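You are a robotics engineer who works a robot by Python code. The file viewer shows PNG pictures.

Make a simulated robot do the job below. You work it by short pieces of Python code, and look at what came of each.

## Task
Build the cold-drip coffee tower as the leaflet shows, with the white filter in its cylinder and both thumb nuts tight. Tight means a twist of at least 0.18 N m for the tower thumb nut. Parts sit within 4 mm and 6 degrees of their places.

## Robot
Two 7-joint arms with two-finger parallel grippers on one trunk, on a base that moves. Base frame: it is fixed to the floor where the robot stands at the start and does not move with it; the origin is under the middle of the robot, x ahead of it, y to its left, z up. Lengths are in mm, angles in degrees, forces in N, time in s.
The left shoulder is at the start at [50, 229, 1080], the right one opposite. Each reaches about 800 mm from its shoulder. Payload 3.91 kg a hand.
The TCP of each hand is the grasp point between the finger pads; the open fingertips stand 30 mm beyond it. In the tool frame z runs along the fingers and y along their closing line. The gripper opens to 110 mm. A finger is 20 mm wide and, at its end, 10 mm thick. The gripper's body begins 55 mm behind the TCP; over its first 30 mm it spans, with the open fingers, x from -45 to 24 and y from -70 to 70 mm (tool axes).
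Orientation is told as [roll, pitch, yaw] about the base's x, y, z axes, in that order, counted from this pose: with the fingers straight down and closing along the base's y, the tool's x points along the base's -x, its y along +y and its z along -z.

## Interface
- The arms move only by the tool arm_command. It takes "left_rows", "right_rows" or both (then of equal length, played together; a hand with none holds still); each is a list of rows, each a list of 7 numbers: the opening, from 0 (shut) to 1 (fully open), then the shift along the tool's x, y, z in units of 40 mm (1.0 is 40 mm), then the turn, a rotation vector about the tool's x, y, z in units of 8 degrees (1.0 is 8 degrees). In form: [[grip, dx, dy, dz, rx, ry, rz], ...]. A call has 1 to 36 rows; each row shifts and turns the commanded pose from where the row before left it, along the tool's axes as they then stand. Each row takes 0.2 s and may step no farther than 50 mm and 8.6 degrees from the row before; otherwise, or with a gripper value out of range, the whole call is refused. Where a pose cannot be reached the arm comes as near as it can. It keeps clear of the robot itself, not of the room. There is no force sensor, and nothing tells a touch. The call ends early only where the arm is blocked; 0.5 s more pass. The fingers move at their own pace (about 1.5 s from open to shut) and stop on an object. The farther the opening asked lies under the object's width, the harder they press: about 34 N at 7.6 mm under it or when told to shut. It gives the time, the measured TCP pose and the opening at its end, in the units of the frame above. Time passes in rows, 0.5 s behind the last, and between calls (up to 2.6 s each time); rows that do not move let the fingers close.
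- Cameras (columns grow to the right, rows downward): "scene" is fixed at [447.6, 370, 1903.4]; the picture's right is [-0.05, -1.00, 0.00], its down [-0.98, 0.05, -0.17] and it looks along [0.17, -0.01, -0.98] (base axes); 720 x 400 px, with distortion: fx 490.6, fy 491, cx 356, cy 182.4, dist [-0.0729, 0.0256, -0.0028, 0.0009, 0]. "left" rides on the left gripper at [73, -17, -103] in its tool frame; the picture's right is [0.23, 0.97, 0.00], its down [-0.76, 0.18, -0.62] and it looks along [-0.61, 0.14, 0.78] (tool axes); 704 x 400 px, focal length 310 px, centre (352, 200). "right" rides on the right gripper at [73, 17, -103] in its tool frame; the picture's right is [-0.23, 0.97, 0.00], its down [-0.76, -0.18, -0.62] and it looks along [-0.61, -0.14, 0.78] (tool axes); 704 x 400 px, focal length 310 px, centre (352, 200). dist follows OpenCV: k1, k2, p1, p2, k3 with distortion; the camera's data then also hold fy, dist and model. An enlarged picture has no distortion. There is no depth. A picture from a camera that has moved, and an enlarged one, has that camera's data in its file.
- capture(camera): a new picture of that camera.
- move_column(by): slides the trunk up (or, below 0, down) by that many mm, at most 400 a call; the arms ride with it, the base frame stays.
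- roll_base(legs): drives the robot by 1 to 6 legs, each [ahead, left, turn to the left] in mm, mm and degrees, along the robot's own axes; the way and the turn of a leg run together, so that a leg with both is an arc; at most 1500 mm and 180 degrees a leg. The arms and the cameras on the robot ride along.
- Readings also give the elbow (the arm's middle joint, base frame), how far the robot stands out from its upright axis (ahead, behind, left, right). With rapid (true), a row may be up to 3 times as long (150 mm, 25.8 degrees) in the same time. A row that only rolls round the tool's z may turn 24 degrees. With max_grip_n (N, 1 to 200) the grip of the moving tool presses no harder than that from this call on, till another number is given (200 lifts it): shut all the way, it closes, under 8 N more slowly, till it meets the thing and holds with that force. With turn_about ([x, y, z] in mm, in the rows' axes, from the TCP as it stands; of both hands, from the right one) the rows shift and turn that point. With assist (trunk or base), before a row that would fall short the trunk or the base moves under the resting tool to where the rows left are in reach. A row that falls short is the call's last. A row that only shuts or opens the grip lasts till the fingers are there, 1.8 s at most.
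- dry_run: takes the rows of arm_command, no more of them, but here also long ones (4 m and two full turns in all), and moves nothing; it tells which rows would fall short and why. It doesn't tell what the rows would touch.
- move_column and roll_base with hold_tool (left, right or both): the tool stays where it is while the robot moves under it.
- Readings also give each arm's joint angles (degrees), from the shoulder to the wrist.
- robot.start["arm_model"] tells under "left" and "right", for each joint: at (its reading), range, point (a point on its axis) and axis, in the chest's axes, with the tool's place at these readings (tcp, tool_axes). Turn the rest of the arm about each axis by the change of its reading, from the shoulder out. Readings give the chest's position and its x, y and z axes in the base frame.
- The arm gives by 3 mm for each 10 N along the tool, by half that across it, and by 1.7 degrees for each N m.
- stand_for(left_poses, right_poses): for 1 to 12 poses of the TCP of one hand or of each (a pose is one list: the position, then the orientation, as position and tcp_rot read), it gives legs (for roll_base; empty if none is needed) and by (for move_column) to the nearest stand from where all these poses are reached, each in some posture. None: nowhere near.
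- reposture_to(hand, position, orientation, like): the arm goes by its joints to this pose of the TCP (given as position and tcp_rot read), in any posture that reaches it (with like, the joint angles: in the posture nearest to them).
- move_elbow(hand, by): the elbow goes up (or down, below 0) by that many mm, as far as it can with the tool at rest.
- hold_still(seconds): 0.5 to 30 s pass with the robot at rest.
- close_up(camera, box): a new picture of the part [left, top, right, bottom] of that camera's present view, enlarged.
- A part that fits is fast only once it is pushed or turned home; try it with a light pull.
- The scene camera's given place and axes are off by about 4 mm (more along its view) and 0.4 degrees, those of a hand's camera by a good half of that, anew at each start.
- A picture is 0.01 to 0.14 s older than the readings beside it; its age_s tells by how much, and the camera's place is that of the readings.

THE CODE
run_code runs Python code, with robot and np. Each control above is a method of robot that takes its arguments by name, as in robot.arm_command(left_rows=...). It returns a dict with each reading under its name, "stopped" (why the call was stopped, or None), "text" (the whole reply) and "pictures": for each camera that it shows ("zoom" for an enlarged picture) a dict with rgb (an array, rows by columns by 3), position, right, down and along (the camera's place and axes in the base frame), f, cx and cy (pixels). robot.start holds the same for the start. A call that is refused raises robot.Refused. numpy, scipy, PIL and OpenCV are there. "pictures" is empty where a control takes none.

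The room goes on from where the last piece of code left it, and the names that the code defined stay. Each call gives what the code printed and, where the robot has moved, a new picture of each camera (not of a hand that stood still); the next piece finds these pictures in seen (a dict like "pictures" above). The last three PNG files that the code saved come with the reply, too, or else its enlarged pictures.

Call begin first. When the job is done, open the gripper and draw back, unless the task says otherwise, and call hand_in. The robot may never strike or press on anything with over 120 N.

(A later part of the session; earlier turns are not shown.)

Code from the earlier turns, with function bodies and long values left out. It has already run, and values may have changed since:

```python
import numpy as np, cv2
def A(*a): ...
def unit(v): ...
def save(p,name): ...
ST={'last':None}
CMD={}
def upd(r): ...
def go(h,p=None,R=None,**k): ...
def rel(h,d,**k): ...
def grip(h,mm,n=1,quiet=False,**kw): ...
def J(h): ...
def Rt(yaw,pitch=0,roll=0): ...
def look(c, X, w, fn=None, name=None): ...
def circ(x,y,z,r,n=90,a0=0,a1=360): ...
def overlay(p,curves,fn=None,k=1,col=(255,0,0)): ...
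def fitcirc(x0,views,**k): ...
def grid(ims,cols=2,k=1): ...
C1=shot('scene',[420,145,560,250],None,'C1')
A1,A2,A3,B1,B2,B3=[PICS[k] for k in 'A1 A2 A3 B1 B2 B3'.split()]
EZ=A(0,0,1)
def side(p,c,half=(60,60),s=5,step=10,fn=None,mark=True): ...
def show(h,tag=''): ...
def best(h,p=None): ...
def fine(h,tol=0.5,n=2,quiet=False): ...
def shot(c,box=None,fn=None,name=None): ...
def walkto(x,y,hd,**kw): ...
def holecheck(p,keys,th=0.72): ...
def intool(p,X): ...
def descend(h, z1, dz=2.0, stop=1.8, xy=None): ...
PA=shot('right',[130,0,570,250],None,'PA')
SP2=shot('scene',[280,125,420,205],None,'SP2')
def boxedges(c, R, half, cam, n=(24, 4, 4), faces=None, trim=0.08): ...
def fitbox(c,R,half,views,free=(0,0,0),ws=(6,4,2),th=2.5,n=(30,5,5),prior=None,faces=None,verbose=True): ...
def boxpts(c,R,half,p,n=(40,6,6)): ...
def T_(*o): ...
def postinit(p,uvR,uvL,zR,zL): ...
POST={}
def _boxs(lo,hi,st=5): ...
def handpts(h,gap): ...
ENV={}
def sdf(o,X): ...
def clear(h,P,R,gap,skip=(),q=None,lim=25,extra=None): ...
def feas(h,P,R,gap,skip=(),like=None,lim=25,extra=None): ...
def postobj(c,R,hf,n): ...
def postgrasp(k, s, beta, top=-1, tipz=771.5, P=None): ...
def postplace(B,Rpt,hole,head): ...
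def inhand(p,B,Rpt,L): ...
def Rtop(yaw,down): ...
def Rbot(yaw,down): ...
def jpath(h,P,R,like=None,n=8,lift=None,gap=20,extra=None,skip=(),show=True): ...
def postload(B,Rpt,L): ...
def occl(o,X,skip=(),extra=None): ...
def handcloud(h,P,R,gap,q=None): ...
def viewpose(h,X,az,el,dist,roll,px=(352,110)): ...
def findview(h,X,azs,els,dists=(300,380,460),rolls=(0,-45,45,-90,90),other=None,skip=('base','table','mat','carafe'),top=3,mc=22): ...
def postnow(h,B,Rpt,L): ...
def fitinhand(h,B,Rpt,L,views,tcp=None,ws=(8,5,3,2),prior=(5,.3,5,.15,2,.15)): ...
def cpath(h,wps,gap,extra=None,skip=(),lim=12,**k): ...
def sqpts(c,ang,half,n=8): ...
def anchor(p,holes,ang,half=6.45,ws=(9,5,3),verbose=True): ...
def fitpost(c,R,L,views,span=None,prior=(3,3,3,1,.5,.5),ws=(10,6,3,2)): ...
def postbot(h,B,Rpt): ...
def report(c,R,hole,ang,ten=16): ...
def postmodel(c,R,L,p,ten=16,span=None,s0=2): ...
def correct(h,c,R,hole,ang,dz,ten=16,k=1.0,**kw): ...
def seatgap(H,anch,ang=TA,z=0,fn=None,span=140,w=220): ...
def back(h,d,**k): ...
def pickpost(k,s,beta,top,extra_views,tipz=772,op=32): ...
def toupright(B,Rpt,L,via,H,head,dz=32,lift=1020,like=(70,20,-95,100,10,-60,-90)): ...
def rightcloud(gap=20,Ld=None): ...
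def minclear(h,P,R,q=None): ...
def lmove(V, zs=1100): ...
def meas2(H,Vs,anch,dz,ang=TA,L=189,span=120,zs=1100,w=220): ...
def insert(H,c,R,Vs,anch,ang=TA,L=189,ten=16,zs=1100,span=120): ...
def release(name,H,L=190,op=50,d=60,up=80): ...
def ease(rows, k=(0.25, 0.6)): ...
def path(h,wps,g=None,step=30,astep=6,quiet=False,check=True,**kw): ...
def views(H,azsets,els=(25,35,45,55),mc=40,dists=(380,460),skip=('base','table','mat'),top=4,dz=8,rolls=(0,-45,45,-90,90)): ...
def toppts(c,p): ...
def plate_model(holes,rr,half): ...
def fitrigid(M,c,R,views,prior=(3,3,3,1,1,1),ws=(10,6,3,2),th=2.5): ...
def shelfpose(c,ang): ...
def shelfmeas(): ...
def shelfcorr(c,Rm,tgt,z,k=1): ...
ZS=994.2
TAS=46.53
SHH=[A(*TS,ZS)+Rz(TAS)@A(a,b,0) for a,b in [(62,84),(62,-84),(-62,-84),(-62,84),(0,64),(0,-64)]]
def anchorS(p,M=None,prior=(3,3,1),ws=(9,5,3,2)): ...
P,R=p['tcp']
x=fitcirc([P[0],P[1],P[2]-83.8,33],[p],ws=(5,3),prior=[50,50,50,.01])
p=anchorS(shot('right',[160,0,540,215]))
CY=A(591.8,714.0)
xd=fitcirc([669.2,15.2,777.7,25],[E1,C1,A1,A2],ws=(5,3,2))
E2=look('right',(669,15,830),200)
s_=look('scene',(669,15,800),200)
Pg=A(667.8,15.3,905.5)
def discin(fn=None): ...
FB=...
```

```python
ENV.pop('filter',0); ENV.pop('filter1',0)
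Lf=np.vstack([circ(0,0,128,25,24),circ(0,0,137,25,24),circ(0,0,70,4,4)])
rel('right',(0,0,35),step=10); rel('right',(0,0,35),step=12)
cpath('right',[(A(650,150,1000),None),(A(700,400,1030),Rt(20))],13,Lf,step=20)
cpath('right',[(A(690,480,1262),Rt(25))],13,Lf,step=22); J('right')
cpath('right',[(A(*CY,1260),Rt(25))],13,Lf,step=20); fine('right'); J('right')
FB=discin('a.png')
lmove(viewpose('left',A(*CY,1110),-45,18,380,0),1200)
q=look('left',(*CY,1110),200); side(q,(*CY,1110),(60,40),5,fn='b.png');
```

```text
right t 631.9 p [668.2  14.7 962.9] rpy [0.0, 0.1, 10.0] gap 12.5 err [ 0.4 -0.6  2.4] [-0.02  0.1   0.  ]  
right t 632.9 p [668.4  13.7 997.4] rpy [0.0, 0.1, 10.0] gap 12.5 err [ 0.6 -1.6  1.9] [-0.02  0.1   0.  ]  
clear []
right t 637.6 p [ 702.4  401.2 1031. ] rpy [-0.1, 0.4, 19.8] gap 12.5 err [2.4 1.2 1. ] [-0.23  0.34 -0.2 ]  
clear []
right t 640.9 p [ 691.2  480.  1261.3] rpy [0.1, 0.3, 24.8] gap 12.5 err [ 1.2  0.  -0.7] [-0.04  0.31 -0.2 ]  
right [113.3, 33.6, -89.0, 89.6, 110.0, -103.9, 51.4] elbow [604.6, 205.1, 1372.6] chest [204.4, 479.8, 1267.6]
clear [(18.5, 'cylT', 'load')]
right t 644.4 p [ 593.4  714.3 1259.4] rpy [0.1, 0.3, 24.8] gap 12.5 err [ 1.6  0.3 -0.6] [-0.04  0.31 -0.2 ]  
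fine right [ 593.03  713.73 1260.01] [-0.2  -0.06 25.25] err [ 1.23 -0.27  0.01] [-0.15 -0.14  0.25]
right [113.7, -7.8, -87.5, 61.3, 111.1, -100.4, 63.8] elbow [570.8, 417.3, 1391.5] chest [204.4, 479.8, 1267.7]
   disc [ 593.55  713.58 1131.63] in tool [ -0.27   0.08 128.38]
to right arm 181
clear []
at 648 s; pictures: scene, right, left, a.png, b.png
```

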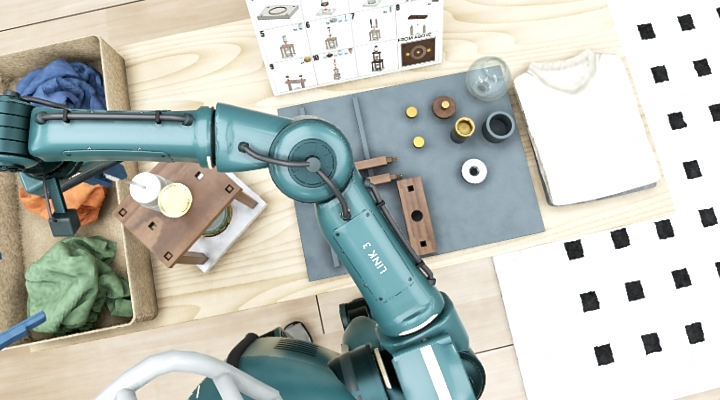

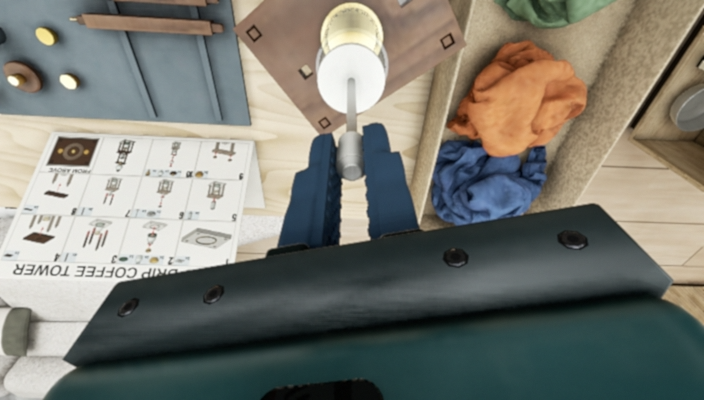

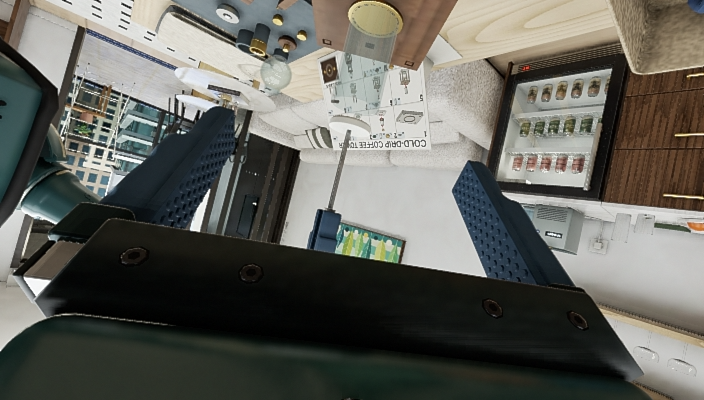

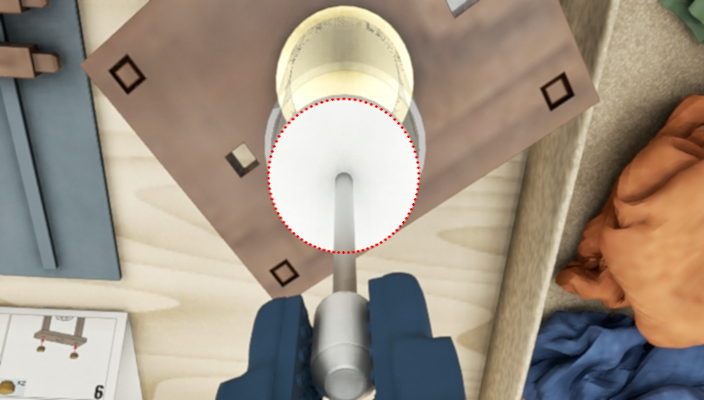

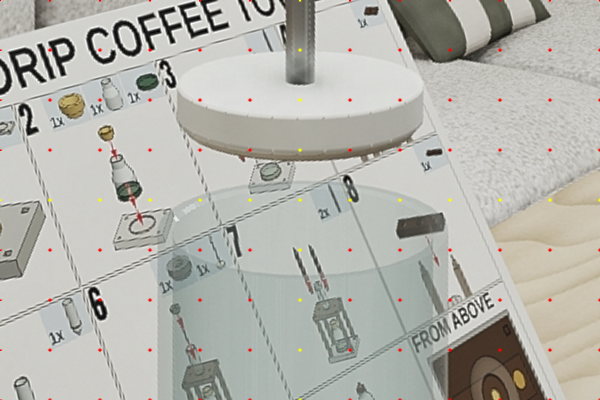

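```python
def discoff(r=24.8,dz=128.3,box=(200,0,510,176)):
    p=anchorS(shot('right',list(box))); P,R=p['tcp']; x=fitcirc([*(P+R@A(FB[0],FB[1],dz)),r],[p],ws=(6,3),prior=[50,50,.3,.01],verbose=False); print('   disc off',x[:2]-CY,'z',round(x[2],1),'in tool',intool(p,x[:3])); return x[:2]-CY,x[2]
e,z=discoff(); rel('right',(-.8*e[0],-.8*e[1],-15),step=5); e,z=discoff()
rel('right',(-.7*e[0],-.7*e[1],-2),step=5); e,z=discoff()
assert np.linalg.norm(e)<1.5
lag=descend('right',CMD['right'][0][2]-14,dz=3.5,stop=2.5); e,z=discoff()
q=look('left',(*CY,1100),200); side(q,(*CY,1100),(60,40),5,fn='b.png');
```

```text
[ 0.04  0.01 -0.33] n [184] med 0.3 inl 0.91
   disc off [ 1.69 -0.5 ] z 1131.8 in tool [ -0.25   0.05 128.35]
right t 649.2 p [ 591.9  713.1 1245.2] rpy [-0.2, -0.1, 25.3] gap 12.5 err [ 1.45 -1.3   0.2 ] [-0.14 -0.18  0.3 ]  
[-0.24 -0.44 -0.19] n [187] med 0.31 inl 0.9
   disc off [ 0.16 -0.24] z 1116.1 in tool [ -0.31   0.07 128.34]
right t 649.7 p [ 590.2  712.6 1241.5] rpy [-0.2, -0.1, 25.3] gap 12.5 err [-0.14 -1.97 -1.5 ] [-0.14 -0.18  0.3 ]  
[-0.01 -0.07  0.34] n [183] med 0.47 inl 0.9
   disc off [-1.01 -0.4 ] z 1113.3 in tool [ -0.38   0.06 128.81]
z 1239.5 err [ 0.57 -1.12  0.15] fk [ 0.28 -0.94 -0.54] [-0.2  -0.22  0.27] 12.5 
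z 1236.0 err [ 1.04  0.27 -0.9 ] fk [0.9  0.31 0.06] [-0.09 -0.17  0.25] 12.5 
z 1232.5 err [ 1.08  0.15 -0.36] fk [ 0.38 -0.28  0.45] [-0.16 -0.19  0.19] 12.5 
z 1229.0 err [-0.18 -1.01 -0.67] fk [-0.25 -0.15  0.16] [-0.16 -0.24  0.33] 12.5 
[ 0.15 -0.86 -0.09] n [175] med 0.27 inl 0.9
   disc off [-0.8   0.25] z 1099.7 in tool [ -0.49  -0.01 128.73]
at 652 s; pictures: scene, right, b.png
```

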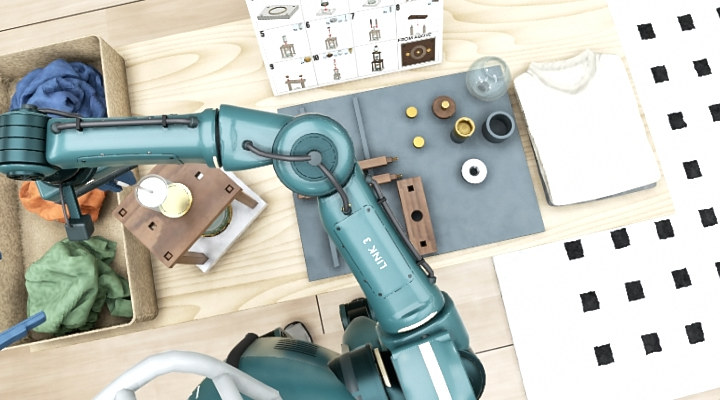

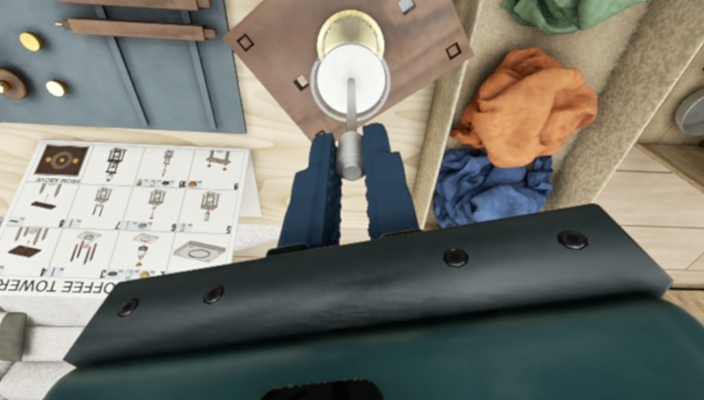

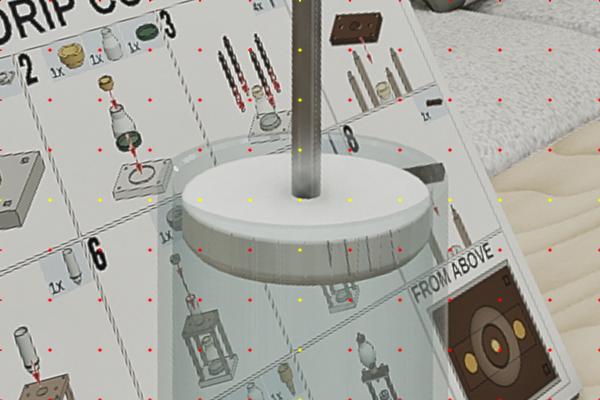

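```python
for i in range(4):
    rel('right',(-.6*e[0],-.6*e[1],-21),step=6,quiet=True); upd(robot.hold_still(seconds=.5)); e,z=discoff()
    assert np.linalg.norm(e)<2.5
rel('right',(-.6*e[0],-.6*e[1],0),quiet=True)
lag=descend('right',1132,dz=2,stop=1.8); e,z=discoff()
q=anchorS(look('left',(*CY,1060),330)); side(q,(*CY,1060),(70,80),4,fn='b.png');
```

```text
[-0.09  0.64  0.33] n [162] med 0.28 inl 0.9
   disc off [ 0.16 -0.41] z 1079.4 in tool [ -0.45   0.03 128.8 ]
[-0.53  0.37 -0.26] n [168] med 0.4 inl 0.91
   disc off [ 0.48 -0.23] z 1058.6 in tool [ -0.35   0.02 128.59]
[-0.4   0.43  0.41] n [167] med 0.28 inl 0.84
   disc off [-0.78 -0.09] z 1037.5 in tool [ -0.3    0.06 128.4 ]
[-0.38  0.49  0.14] n [162] med 0.29 inl 0.88
   disc off [0.24 0.18] z 1017.3 in tool [ -0.32   0.04 128.25]
z 1143.0 err [-0.07  0.38  1.02] fk [ 0.32  0.34 -0.25] [-0.14 -0.18  0.26] 12.5 
z 1141.0 err [-0.59 -0.6   0.34] fk [ 0.52  0.23 -0.79] [-0.11 -0.2   0.26] 12.5 
z 1139.0 err [-0.11  0.58  1.28] fk [-0.73  0.31  0.26] [-0.1  -0.21  0.25] 12.5 
z 1137.0 err [ 0.26 -0.03  0.41] fk [ 0.09  0.23 -0.77] [-0.19 -0.2   0.22] 12.5 
z 1135.0 err [-0.47  0.84  1.69] fk [-0.67  0.41  0.42] [-0.15 -0.16  0.3 ] 12.5 
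z 1133.0 err [0.67 0.37 2.35] fk [0.75 0.43 1.02] [-0.13 -0.11  0.24] 12.5 
[ 0.05 -0.08  0.3 ] n [159] med 0.26 inl 0.9
   disc off [0.1  1.21] z 1006.8 in tool [ -0.39   0.17 128.27]
[-4.76  3.73  3.08] n [139] med 0.46 inl 0.88
at 662 s; pictures: scene, right, b.png
```

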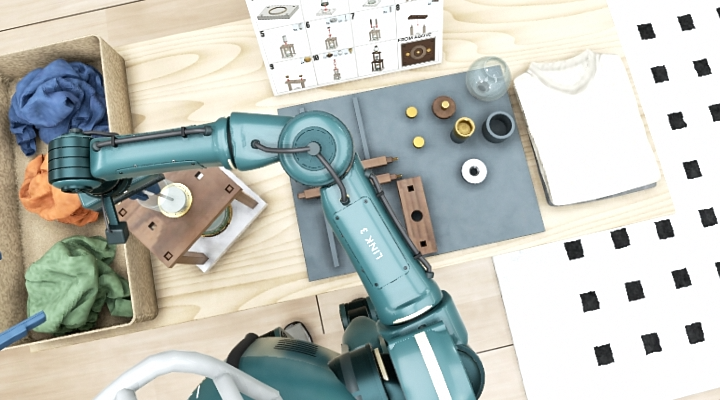

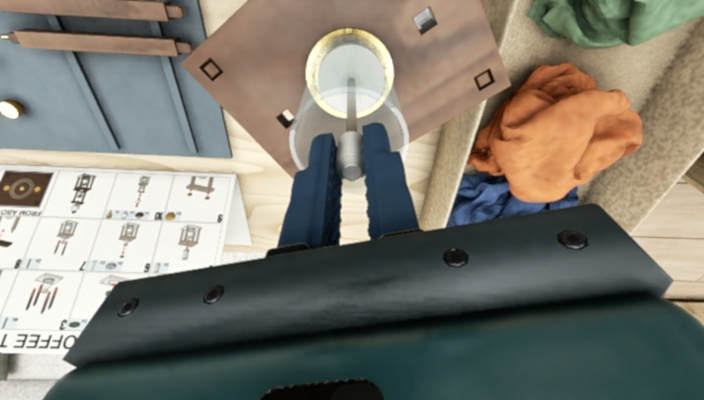

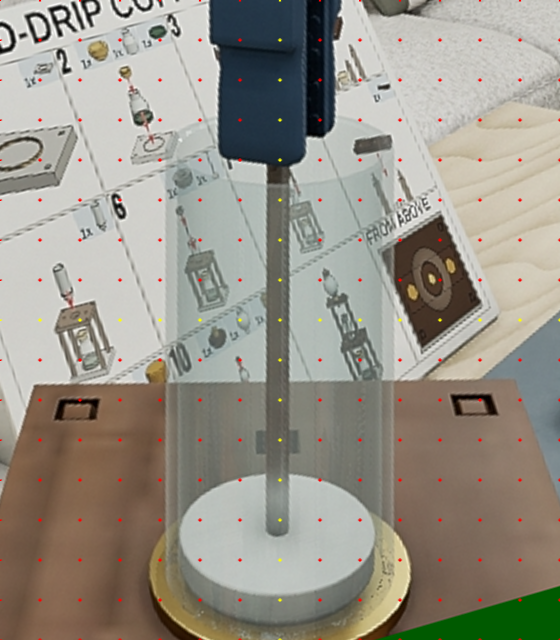

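```python
rel('right',(0,0,1.5),quiet=True); grip('right',22); rel('right',(0,0,12),step=4); grip('right',40); rel('right',(0,0,50),step=15)
p=anchorS(shot('right',[200,0,510,176])); q=look('left',(*CY,1100),200)
xk=fitcirc([*CY,1129,4.5],[p],ws=(6,3),prior=[5,5,.3,1]); xdd=fitcirc([*CY,1007,24.8],[p],ws=(5,3),prior=[5,5,.3,.1]); xt=fitcirc([*CY,1104.2,29],[p],ws=(5,3),th=1.5,prior=[5,5,.1,.1])
ims=[overlay(p,[circ(*xk,n=16),circ(*xdd),circ(*xt)]),side(q,(*CY,1110),(60,40),5)]
ENV['knobT']=('cyl',*CY,1100,1130,7)
cpath('right',[(A(660,450,1190),Rt(20)),(A(655,95,910),Rt(10))],40,g=80/110); fine('right'); J('right')
E1=look('right',(661,95,785),140)
xc=fitcirc([661.5,95,788.8,29.1],[E1,C1,A1,A2],ws=(5,3,2)); xh=fitcirc([*xc[:3],12],[E1],ws=(5,3,2),prior=[1,1,.1,5])
save(grid(ims+[overlay(E1,[circ(*xc),circ(*xh)]),side(B1,(*xc[:2],780),(50,28),7)]),'a.png')
```

```text
right t 663.3 p [ 591.1  715.  1134.7] rpy [-0.2, -0.1, 25.3] gap 21.7 err [0.35 0.26 0.2 ] [-0.14 -0.18  0.3 ]  
right t 664.2 p [ 590.6  713.7 1147.1] rpy [-0.1, -0.1, 25.3] gap 21.7 err [-0.15 -1.04  0.6 ] [-0.05 -0.13  0.3 ]  
right t 665.0 p [ 590.6  713.6 1147.1] rpy [-0.1, -0.1, 25.3] gap 39.3 err [-0.15 -1.14  0.6 ] [-0.05 -0.13  0.3 ]  
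right t 666.6 p [ 591.4  715.1 1197.8] rpy [-0.2, -0.1, 25.3] gap 39.3 err [0.65 0.36 1.3 ] [-0.14 -0.18  0.3 ]  
[-0.28  1.09  0.05] n [198] med 0.29 inl 0.86
[ 592.08  714.69 1129.      4.8 ] n [86] med 0.54 inl 0.71
[ 591.97  714.65 1006.99   24.78] n [89] med 0.55 inl 0.79
[ 592.04  713.79 1104.2    28.98] n [89] med 0.18 inl 0.93
clear []
right t 672.7 p [654.9  93.9 911. ] rpy [0.3, 0.0, 10.1] gap 79.6 err [-0.1 -1.1  1. ] [0.3  0.05 0.1 ]  
fine right [655.21  95.04 908.34] [-0.24  0.16  9.58] err [ 0.21  0.04 -1.66] [-0.26  0.12 -0.42]
right [79.2, 91.3, -111.3, 102.1, 82.5, -58.9, 20.7] elbow [425.4, -17.9, 1257.2] chest [205.3, 479.8, 1266.7]
[661.2   95.38 789.15  29.14] n [35, 90, 90, 90] med 0.29 inl 0.9
[662.11  96.05 789.15  12.37] n [89] med 0.1 inl 1.0
at 674 s; pictures: scene, right, a.png
```

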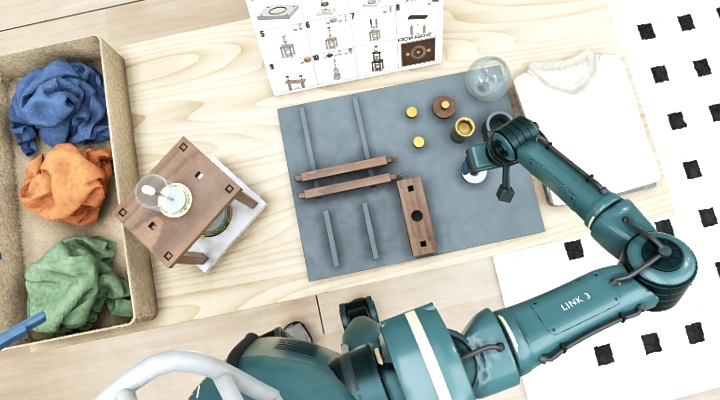

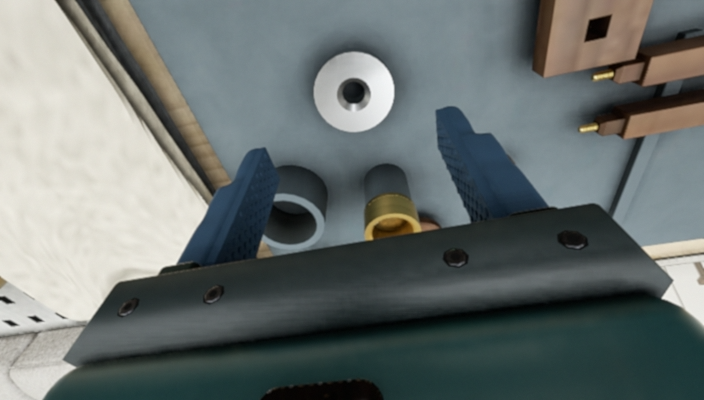

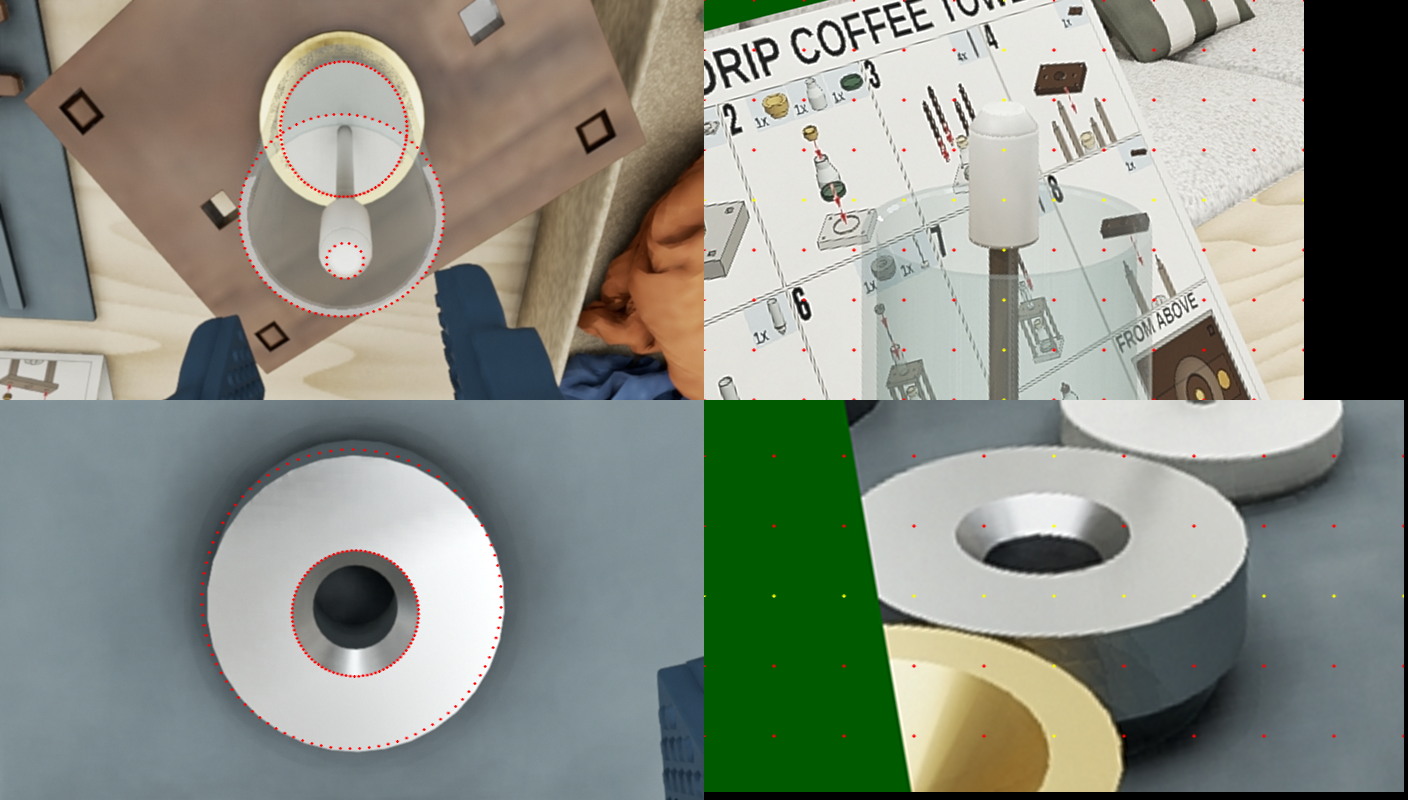

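```python
Pg=A(661.8,95.8,808); print(clear('right',Pg,Rt(10),80,skip=['cap']))
go('right',Pg+A(0,0,28),Rt(10)); fine('right')
go('right',Pg,step=8); fine('right',n=1)
grip('right',0); grip('right',0,n=2); ENV.pop('cap')
rel('right',(0,0,15),step=5); upd(robot.hold_still(seconds=2)); rel('right',(0,0,30),step=10); upd(robot.hold_still(seconds=1)); rel('right',(0,0,30),step=10)
p=shot('right',[200,30,510,230]); P,R=p['tcp']; x=fitcirc([P[0],P[1],P[2]-19,29.1],[p],ws=(6,3),prior=[50,50,50,.01]); FB=intool(p,x[:3]); print('in tool',FB); overlay(p,[circ(*x)],'a.png')
Lk=np.vstack([circ(0,0,19,29,24),circ(0,0,40,26,24)])
cpath('right',[(A(640,200,920),None),(A(700,400,950),Rt(20)),(A(690,480,1185),Rt(25)),(A(592,714.2,1185),Rt(25))],57,Lk,step=22); fine('right')
CY=A(592.0,714.2)
e,z=discoff(29.1,FB[2],(160,0,560,227))
q=look('left',(*CY,1125),200); side(q,(*CY,1125),(60,45),5,fn='b.png');
```

```text
[(9.8, 'mat', 'finger'), (14.5, 'table', 'finger')]
right t 675.6 p [660.4  96.1 834.7] rpy [-0.2, 0.1, 9.6] gap 79.6 err [-1.4  0.3 -1.3] [-0.21  0.06 -0.4 ]  
fine right [662.11  95.38 837.04] [ 0.18  0.06 10.12] err [ 0.31 -0.42  1.04] [0.17 0.09 0.12]
right t 678.3 p [662.2  95.8 808. ] rpy [0.2, 0.1, 10.2] gap 79.6 err [0.4 0.  0. ] [0.18 0.13 0.2 ]  
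fine right [662.44  96.05 808.67] [-0.34  0.13  9.62] err [0.64 0.25 0.67] [-0.36  0.07 -0.38]
right t 680.4 p [662.6  95.1 808.4] rpy [-0.3, 0.2, 9.6] gap 55.5 err [ 0.8 -0.7  0.4] [-0.33  0.15 -0.4 ]  
right t 680.9 p [662.6  95.1 808.4] rpy [-0.3, 0.2, 9.6] gap 55.5 err [ 0.8 -0.7  0.4] [-0.33  0.15 -0.4 ]  
right t 682.0 p [662.2  95.1 824.1] rpy [-0.3, 0.2, 9.6] gap 55.5 err [ 0.4 -0.7  1.1] [-0.33  0.15 -0.4 ]  
right t 684.9 p [661.6  95.5 854.9] rpy [-0.3, 0.3, 9.6] gap 55.5 err [-0.2 -0.3  1.9] [-0.35  0.24 -0.4 ]  
right t 686.9 p [661.7  96.1 884.8] rpy [-0.3, 0.2, 9.6] gap 55.5 err [-0.1  0.3  1.8] [-0.33  0.15 -0.4 ]  
[662.    95.92 864.59  29.1 ] n [86] med 0.22 inl 0.91
in tool [ 0.49 -0.13 20.54]
clear [(15.0, 'knobT', 'load')]
right t 696.0 p [ 593.2  716.2 1185.1] rpy [-0.1, 0.1, 24.8] gap 55.5 err [1.2 2.  0.1] [-0.13  0.05 -0.2 ]  
fine right [ 593.04  715.24 1183.87] [-0.11  0.03 25.3 ] err [ 1.04  1.04 -1.13] [-0.11 -0.02  0.3 ]
[ 0.79  0.69 -0.27] n [184] med 0.29 inl 0.88
   disc off [-0.07  0.07] z 1163.4 in tool [ 0.4  -0.09 20.75]
at 698 s; pictures: scene, right, a.png, b.png
```

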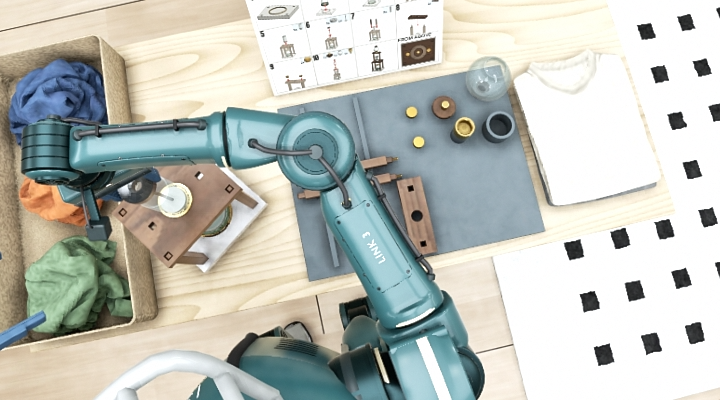

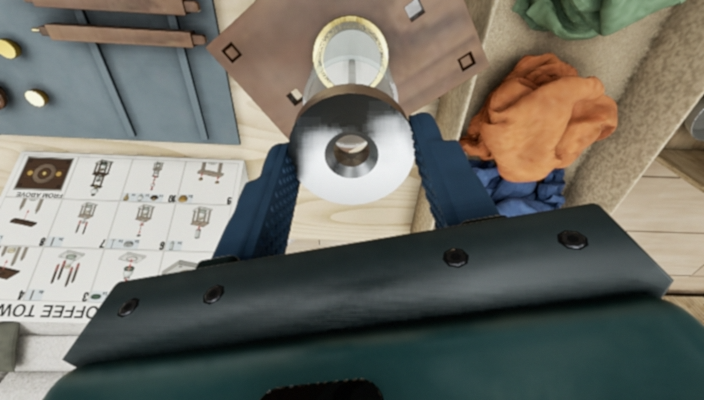

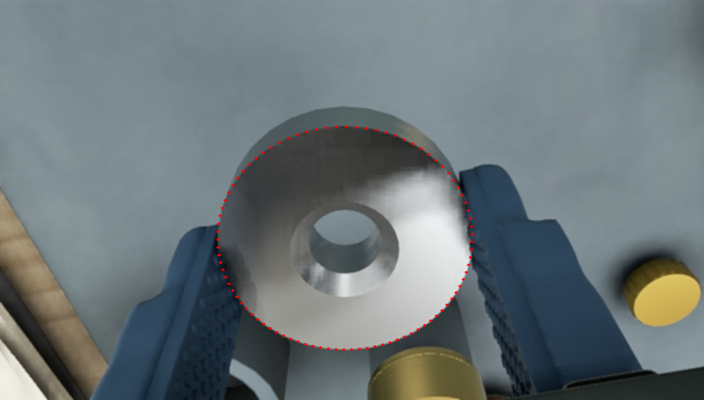

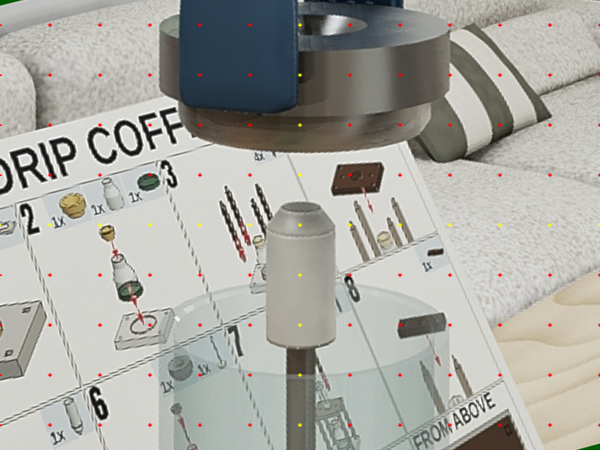

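```python
rel('right',(0,0,-12),step=4); e,z=discoff(29.1,FB[2],(160,0,560,227))
rel('right',(-.6*e[0],-.6*e[1],-1),quiet=True)
lag=descend('right',1152,dz=4,stop=2.5); e,z=discoff(29.1,FB[2],(160,0,560,227)); assert lag<2.5
rel('right',(-.6*e[0],-.6*e[1],-1),quiet=True)
lag=descend('right',1134,dz=2.5,stop=1.9); e,z=discoff(29.1,FB[2],(160,0,560,227))
q=look('left',(*CY,1115),200); side(q,(*CY,1115),(60,45),5,fn='b.png');
```

```text
right t 698.7 p [ 593.1  714.3 1170.7] rpy [-0.1, 0.1, 25.3] gap 55.5 err [ 1.1  0.1 -2.3] [-0.13  0.05  0.3 ]  
[ 0.1  -0.45 -0.59] n [178] med 0.26 inl 0.93
   disc off [0.37 0.02] z 1151.1 in tool [ 0.38 -0.11 20.83]
z 1168.0 err [ 0.71 -0.4   0.06] fk [-0.56 -1.13 -1.66] [-0.17  0.09  0.32] 55.5 
z 1164.0 err [-0.17 -1.01 -1.37] fk [-0.88 -0.67 -1.65] [-0.14  0.06  0.16] 55.5 
z 1160.0 err [-0.01 -0.25 -1.08] fk [-0.11 -0.83 -0.81] [-0.12  0.08  0.28] 55.5 
z 1156.0 err [ 0.41 -0.5  -1.33] fk [ 0.94 -0.98 -1.71] [-0.18  0.17  0.25] 55.5 
z 1152.0 err [ 0.44  0.73 -0.79] fk [-0.57  0.39 -1.35] [-0.17  0.03  0.26] 55.5 
[-0.    0.21 -0.12] n [171] med 0.26 inl 0.89
   disc off [-0.1   0.18] z 1130.5 in tool [ 0.39 -0.1  20.79]
z 1148.5 err [ 0.34 -0.18 -0.76] fk [-0.58 -0.13 -1.13] [-0.06  0.09  0.26] 55.5 
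z 1146.0 err [ 0.39 -0.43 -0.38] fk [-0.33 -0.55 -1.13] [-0.12  0.05  0.28] 55.5 
z 1143.5 err [-0.62 -0.3  -0.93] fk [-1.2  -0.06 -1.42] [-0.16  0.04  0.23] 55.5 
z 1141.0 err [-0.19  0.12 -0.98] fk [-1.16  0.04 -0.91] [-0.14  0.09  0.2 ] 55.5 
z 1138.5 err [-0.55 -0.35 -1.06] fk [-0.75 -0.56 -0.9 ] [-0.22  0.07  0.26] 55.5 
z 1136.0 err [-0.97  0.17  0.42] fk [-1.72 -0.37 -0.36] [-0.2  -0.04  0.16] 55.5 
z 1134.0 err [-0.7   0.11  2.33] fk [-1.36 -0.61  1.9 ] [-0.29 -0.02  0.22] 55.5 
[-0.55  0.32  0.11] n [161] med 0.29 inl 0.94
   disc off [-0.64 -0.72] z 1115.5 in tool [ 0.42 -0.12 20.74]
at 706 s; pictures: scene, right, b.png
```

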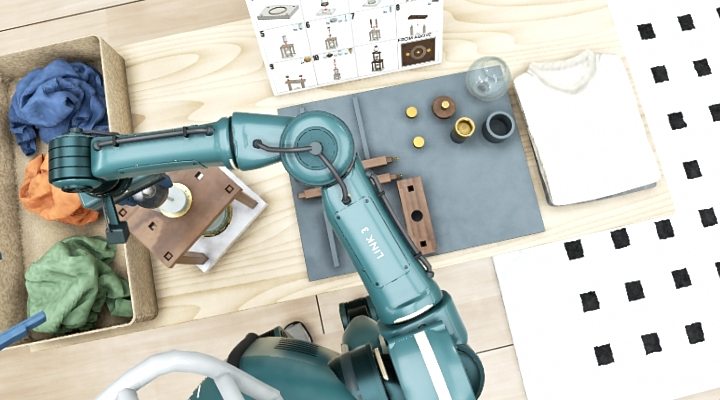

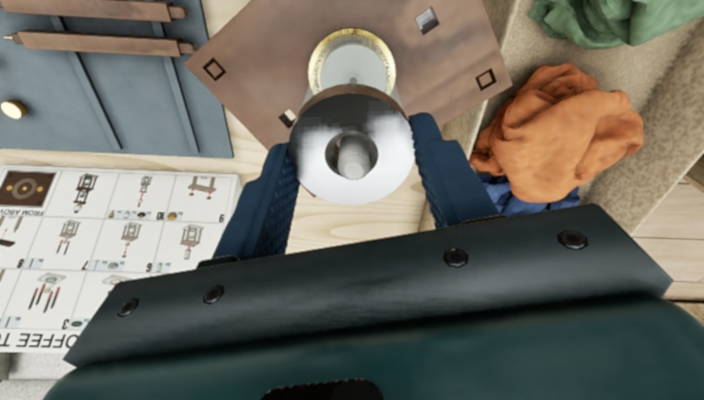

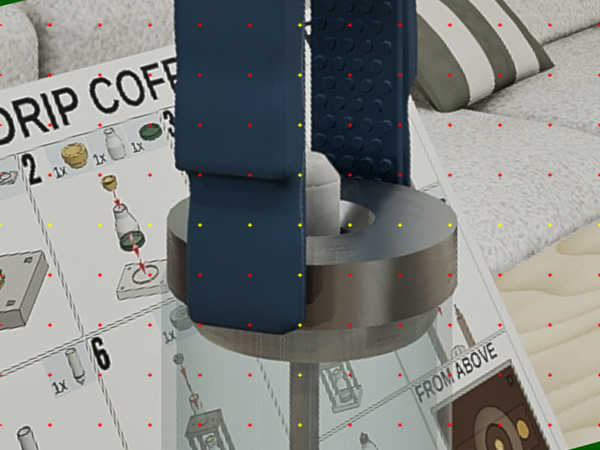

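```python
rel('right',(0,0,1.5),quiet=True); grip('right',80); rel('right',(0,0,20),step=6); rel('right',(0,0,40))
ENV['cylT']=('cyl',*CY,ZS,1117,29.5)
p=anchorS(shot('right',[200,0,510,176])); x=fitcirc([*CY,1116,29.1],[p],ws=(5,3),prior=[5,5,5,.01])
for k in('U1','U2'):
    c,R,hf=POST[k]; ex=unit(R[:,0]*A(1,1,0)); POST[k]=(A(c[0],c[1],786.6),np.c_[ex,np.cross(EZ,ex),EZ],hf); postobj(*POST[k],k)
for k,H in(('U2',SHH[4]),('U1',SHH[5])):
    for s in (18,22):
        Pg,Rg,B,Rpt=postgrasp(k,s,30,-1); qg=feas('right',Pg,Rg,29,skip=[k],like=[80,60,-90,90,90,-70,-50],lim=20)
    feas('right',*postplace(B,Rpt,H,TAS),20,like=[70,20,-95,100,10,-60,-90],lim=40)
cpath('right',[(A(660,480,1190),Rt(60)),(A(680,330,1000),Rt(99,-20))],80,g=29/110); J('right')
```

```text
right t 707.4 p [ 591.4  712.2 1135.8] rpy [0.2, -0.2, 25.2] gap 80.7 err [-0.44 -1.88  0.3 ] [ 0.27 -0.1   0.2 ]  
right t 708.5 p [ 592.4  712.6 1154.1] rpy [0.3, -0.3, 25.2] gap 80.7 err [ 0.56 -1.48 -1.4 ] [ 0.4  -0.14  0.2 ]  
right t 709.7 p [ 590.7  714.  1195.1] rpy [0.3, -0.2, 25.2] gap 80.7 err [-1.14 -0.08 -0.4 ] [ 0.36 -0.05  0.2 ]  
[-0.12  0.16  0.14] n [199] med 0.28 inl 0.88
[ 591.42  713.66 1115.61   29.1 ] n [90] med 0.17 inl 1.0
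right [695.2  307.13 802.3 ] q [ 47.  60. -86.  80. 111. -43. -83.] e 0.0 [(2.6, 'U1', 'finger'), (2.8, 'mat', 'finger'), (5.7, 'railR', 'finger'), (7.5, 'U1t', 'finger'), (7.5, 'table', 'finger')]
right [694.56 311.08 802.3 ] q [ 47.  60. -86.  80. 110. -43. -82.] e 0.0 [(2.6, 'U1', 'finger'), (2.8, 'mat', 'finger'), (3.8, 'railR', 'finger'), (7.5, 'U1t', 'finger'), (7.5, 'table', 'finger')]
right [ 534.05  746.24 1181.69] q [ 87.  -1. -86. 115.  29. -90. -97.] e 0.0 []
right [654.7  300.26 802.3 ] q [ 47.  65. -91.  89. 109. -37. -80.] e 0.0 [(2.6, 'U2', 'finger'), (2.8, 'mat', 'finger'), (5.9, 'railR', 'finger'), (7.5, 'U2t', 'finger'), (7.5, 'table', 'finger'), (8.3, 'bar', 'finger')]
right [654.06 304.2  802.3 ] q [ 47.  65. -91.  89. 108. -37. -79.] e 0.0 [(2.6, 'U2', 'finger'), (2.8, 'mat', 'finger'), (3.9, 'railR', 'finger'), (7.5, 'U2t', 'finger'), (7.5, 'table', 'finger'), (11.8, 'bar', 'finger')]
right [ 626.95  658.18 1181.71] q [  89.   24.  -87.  123.   33.  -75. -102.] e 0.0 []
clear []
right t 714.0 p [679.5 329.1 999.3] rpy [0.2, -19.9, 99.1] gap 29.2 err [-0.5 -0.9 -0.7] [-0.13  0.17  0.17]  
right [80.1, 72.9, -95.3, 110.8, 97.0, -63.3, -47.9] elbow [511.4, 32.8, 1245.2] chest [205.6, 480.4, 1267.4]
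at 714 s; pictures: scene, right, 1451_zoom.png
```

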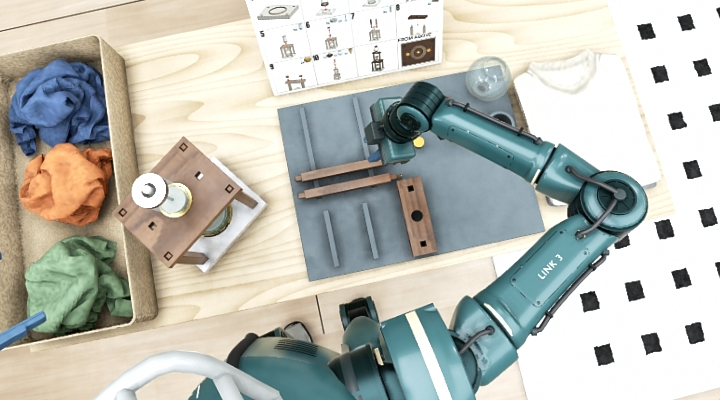

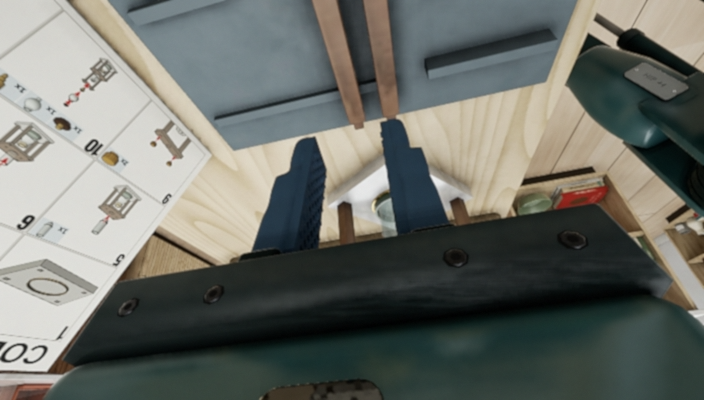

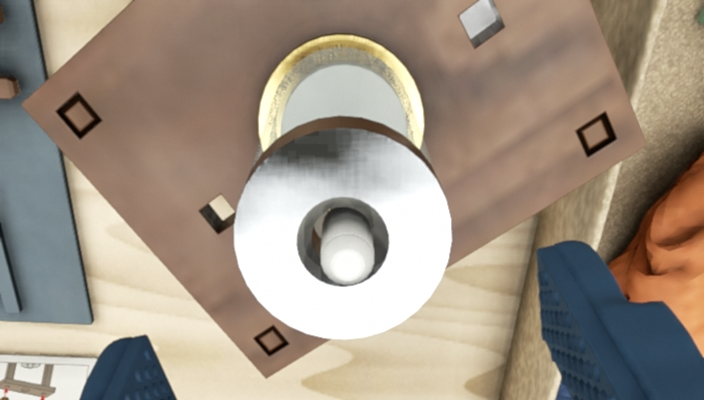

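```python
def pickpost(k,s,beta,top,extra_views,tipz=772,op=32):
    Pg,Rg,B,Rpt=postgrasp(k,s,beta,top,tipz)
    go('right',Pg+A(0,0,60),Rg,g=op/110); fine('right')
    p=shot('right',[180,0,530,230]); c,R,hf=fitbox(*POST[k],[p]+extra_views,ws=(5,3,2),prior=[20,20,.3,.02,.1,5,3,3,3]); print('moved',c-POST[k][0])
    im=overlay(p,[boxpts(c,R,hf,p)])
    assert np.linalg.norm((c-POST[k][0])[:2])<2.5 and ST['last']['right_finger_gap']<op+2
    Pg,Rg,B,Rpt=postgrasp(k,s,beta,top,tipz,P=(c,R,hf))
    go('right',Pg+A(0,0,28),Rg,step=15); fine('right',n=3)
    go('right',Pg,step=6); fine('right',n=1)
    grip('right',0); grip('right',0)
    rel('right',(0,0,25),step=6); upd(robot.hold_still(seconds=2)); rel('right',(0,0,30),step=10); upd(robot.hold_still(seconds=1)); rel('right',(0,0,30),step=10)
    for n in (k,k+'t'): ENV.pop(n)
    p=shot('right',[200,60,510,260]); save(grid([im,overlay(p,[boxpts(*inhand(p,B,Rpt,2*hf[0]),p)])]),'a.png')
    return B,Rpt
B,Rpt=pickpost('U2',20,30,-1,[SP2,PA],tipz=773,op=28)
H=SHH[4]; Ld=postload(B,Rpt,200)
go('right',A(720,350,1050),step=20)
Pf,Rf=postplace(B,Rpt,A(690,520,1040),TAS+20)
w=jpath('right',Pf,Rf,like=[85,20,-90,110,30,-60,-100],extra=Ld,lift=1060)
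```

```text
right t 715.8 p [696.3 308.6 862.9] rpy [0.1, -30.3, 99.2] gap 28.0 err [ 1.28  0.35 -0.9 ] [0.28 0.13 0.05]  
fine right [694.52 309.45 863.63] [  0.17 -29.66  99.27] err [-0.5   1.2  -0.17] [-0.36  0.09  0.15]
[-0.02  0.31  0.1   0.   -0.01 -0.03  0.    0.    0.  ] n [116, 108, 89] med 0.27 inl 0.92
moved [-0.3  -0.07  0.1 ]
right t 718.4 p [694.  309.  831.6] rpy [0.2, -29.7, 99.2] gap 28.0 err [-0.67  0.77 -0.2 ] [-0.33  0.12  0.13]  
fine right [696.06 308.16 831.79] [  0.07 -29.75  99.26] err [ 1.39 -0.06 -0.01] [-0.27  0.02  0.13]
right t 721.7 p [695.6 307.9 804.2] rpy [0.2, -29.8, 99.3] gap 28.0 err [ 0.93 -0.33  0.4 ] [-0.23  0.14  0.23]  
fine right [695.11 307.36 802.63] [  0.05 -30.3   98.8 ] err [ 0.44 -0.87 -1.17] [ 0.29  0.08 -0.34]
right t 723.7 p [694.7 307.  802.2] rpy [-0.1, -30.2, 98.9] gap 19.4 err [ 0.03 -1.23 -1.6 ] [ 0.2  -0.06 -0.32]  
right t 724.0 p [694.7 307.1 802.2] rpy [-0.1, -30.2, 98.9] gap 19.4 err [ 0.03 -1.13 -1.6 ] [ 0.2  -0.06 -0.32]  
right t 725.4 p [693.1 306.5 828.5] rpy [-0.1, -30.1, 98.9] gap 19.4 err [-1.57 -1.73 -0.3 ] [ 0.11 -0.07 -0.32]  
right t 728.4 p [694.3 308.  858.2] rpy [-0.1, -30.1, 98.9] gap 19.4 err [-0.37 -0.23 -0.6 ] [ 0.11 -0.07 -0.32]  
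right t 730.3 p [695.5 307.4 889.6] rpy [-0.1, -30.1, 98.9] gap 19.4 err [ 0.83 -0.83  0.8 ] [ 0.11 -0.07 -0.32]  
right t 732.9 p [ 719.7  346.5 1048.7] rpy [-0.1, -30.1, 98.9] gap 19.4 err [-0.3 -3.5 -1.3] [ 0.11 -0.07 -0.32]  
goal q [  89.   64.  -78.  126.   78.  -42. -159.] 0.0
[ 723.  367. 1066.] [-15. -27. 120.] []
[ 726.  387. 1085.] [-27. -19. 139.] []
[ 727.  408. 1106.] [-35.  -8. 155.] []
[ 725.  429. 1129.] [-39.   6. 168.] []
[ 720.  449. 1153.] [ -40.   21. -179.] []
[ 711.  468. 1178.] [ -36.   36. -164.] []
[ 699.  487. 1204.] [ -25.   50. -145.] []
[ 683.  504. 1230.] [   0.   60. -113.] []
at 733 s; pictures: scene, right, a.png
```

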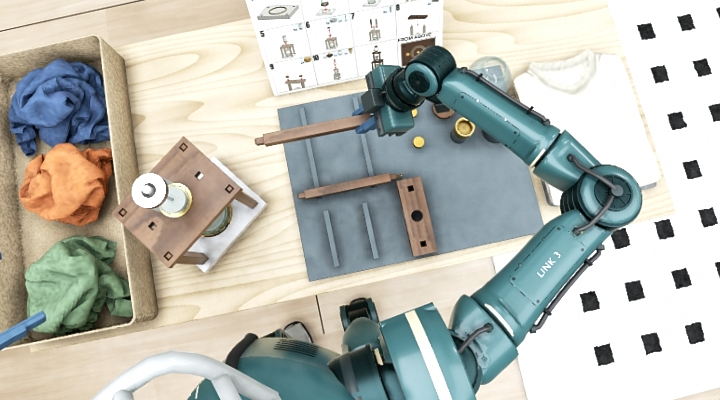

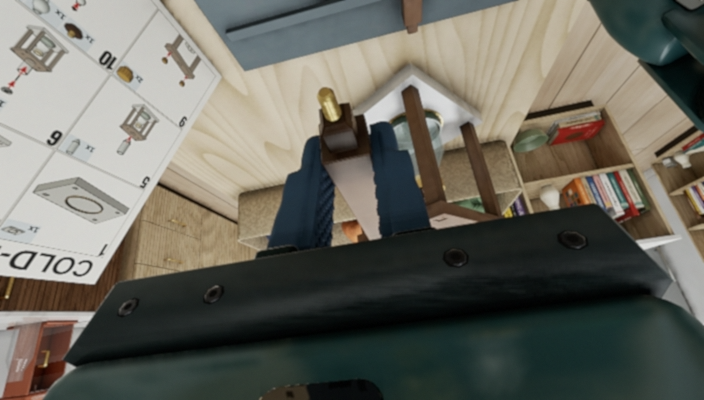

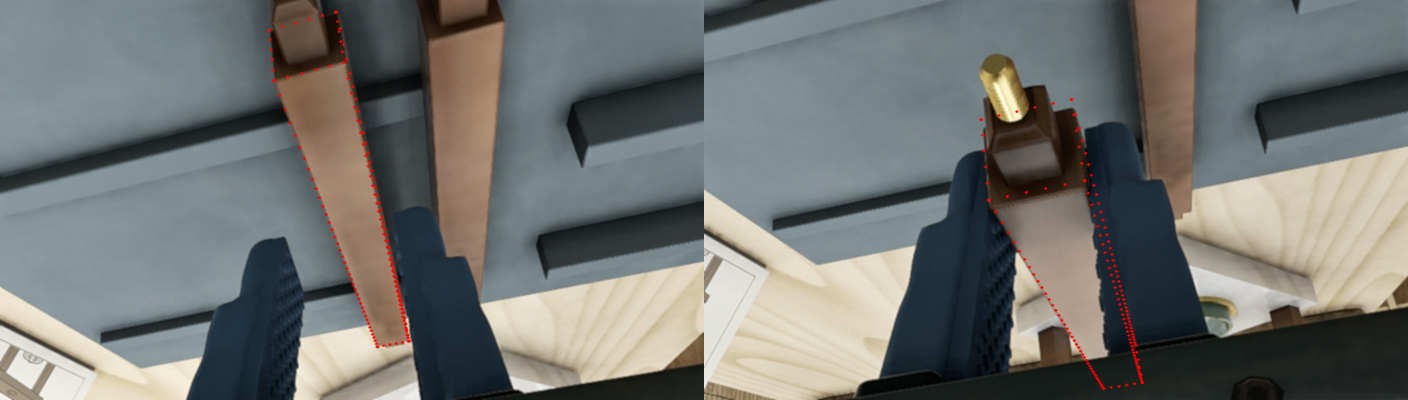

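```python
lmove((A(380,860,1190),Rt(-35,-35)),1200)
Pf,Rf=postplace(B,Rpt,A(720,590,1040),TAS+5)
w=jpath('right',Pf,Rf,like=[85,20,-90,110,30,-60,-100],extra=Ld,lift=1060,show=False)
cpath('right',w,20,Ld,step=25,astep=6); J('right')
cpath('right',[postplace(B,Rpt,A(690,740,1040),TAS),postplace(B,Rpt,A(600,800,1040),TAS),postplace(B,Rpt,A(*H[:2],1040),TAS),postplace(B,Rpt,H+A(0,0,32),TAS)],20,Ld,step=20,skip=('shelfT',)); fine('right'); J('right')
OUT=views(H,[(5,-10,-25),(-70,-85,-100)],els=(25,35,45),dists=(360,440),mc=40,rolls=(0,-45,45,-90),skip=('base','table','mat','shelfT'),top=4)
```

```text
to right arm 486
clear []
goal q [  96.   46.  -86.  121.   52.  -53. -124.] 0.0
clear [(19.4, 'shelfT', 'load')]
right t 741.9 p [ 708.6  573.9 1230.9] rpy [-0.5, 60.3, -128.9] gap 19.4 err [-0.76 -2.71  0.6 ] [0.39 0.01 0.  ]  
right [95.9, 46.3, -86.2, 121.3, 51.4, -52.6, -123.7] elbow [598.2, 146.7, 1297.2] chest [205.3, 479.9, 1273.0]
clear [(22.4, 'cylT', 'load'), (30.0, 'T0t', 'load')]
right t 746.5 p [ 531.   743.4 1218.2] rpy [-0.4, 59.9, -133.8] gap 19.4 err [-2.09 -1.82  1.7 ] [0.07 0.21 0.02]  
fine right [ 533.16  744.59 1215.66] [   0.36   60.13 -133.22] err [ 0.08 -0.62 -0.84] [-0.03 -0.22 -0.07]
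right [97.4, -0.5, -87.7, 114.5, 37.5, -86.2, -91.2] elbow [607.9, 392.5, 1313.8] chest [205.3, 480.0, 1273.0]
(-25, 25, 360, -45) [ 368.  869. 1116.] [-51. -26.  22.] [ 84. 119. -97. 131. 139. -54. -20.]
(-25, 35, 360, -45) [ 388.  859. 1150.] [-43. -19.  19.] [ 80. 112. -80. 133. 132. -59.   3.]
(-25, 35, 360, -90) [ 378.  868. 1132.] [-62.  12.  47.] [ 76. 117. -93. 129. 153. -52.  14.]
(-25, 25, 360, -90) [ 360.  876. 1095.] [-72.   9.  45.] [  89.  119. -115.  123.  158.  -55.   -4.]
13
(-70, 45, 360, 0) [ 502.  898. 1190.] [ -5. -23. -70.] [ 91.  72. -75. 102. 116. -96. -53.]
(-70, 35, 360, 0) [ 491.  926. 1162.] [ -5. -33. -70.] [ 84.  77. -75.  98. 123. -91. -66.]
(-85, 45, 360, 0) [ 539.  904. 1190.] [ -5. -23. -85.] [  93.   61.  -77.   89.  115. -103.  -69.]
(-70, 25, 360, 0) [ 483.  950. 1128.] [ -5. -43. -70.] [ 77.  80. -76.  92. 131. -87. -80.]
44
at 748 s; pictures: scene, right, left
```

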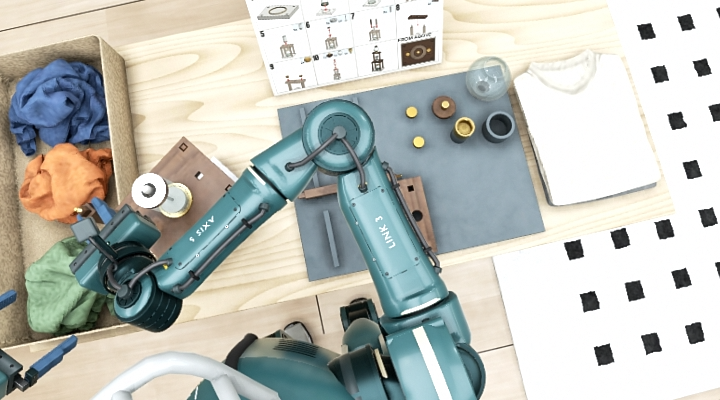

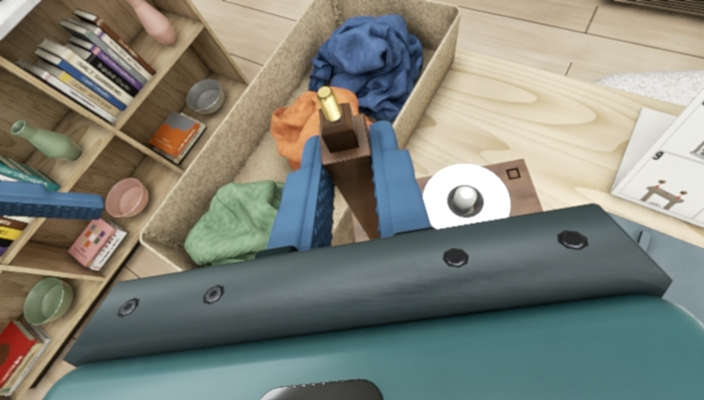

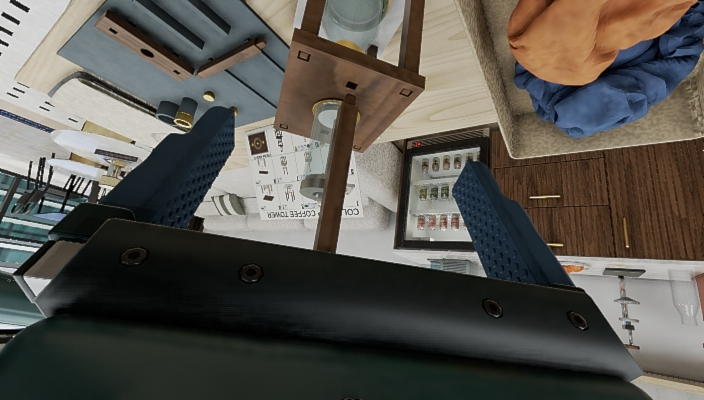

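```python
V1=viewpose('left',H+A(0,0,8),-25,35,360,-45); V2=viewpose('left',H+A(0,0,8),-85,35,360,0)
c,R=meas2(H,[V1,V2],[H],32,ang=TAS,L=200,zs=1150,span=120)
```

```text
to right arm 80
clear []
[ 1.6  -0.37 -1.63] n [32] med 0.29 inl 1.0
to right arm 80
clear []
[ 0.14 -1.02 -0.99] n [32] med 0.25 inl 1.0
[ 0.29  0.05 -0.62 -0.11 -0.11 -0.41] n [98, 80] med 0.24 inl 0.99
tip-hole [ 0.39  0.11 15.38] lean [-0.36 -0.22] yaw -0.11
at 756 s; pictures: scene, left, a.png
```

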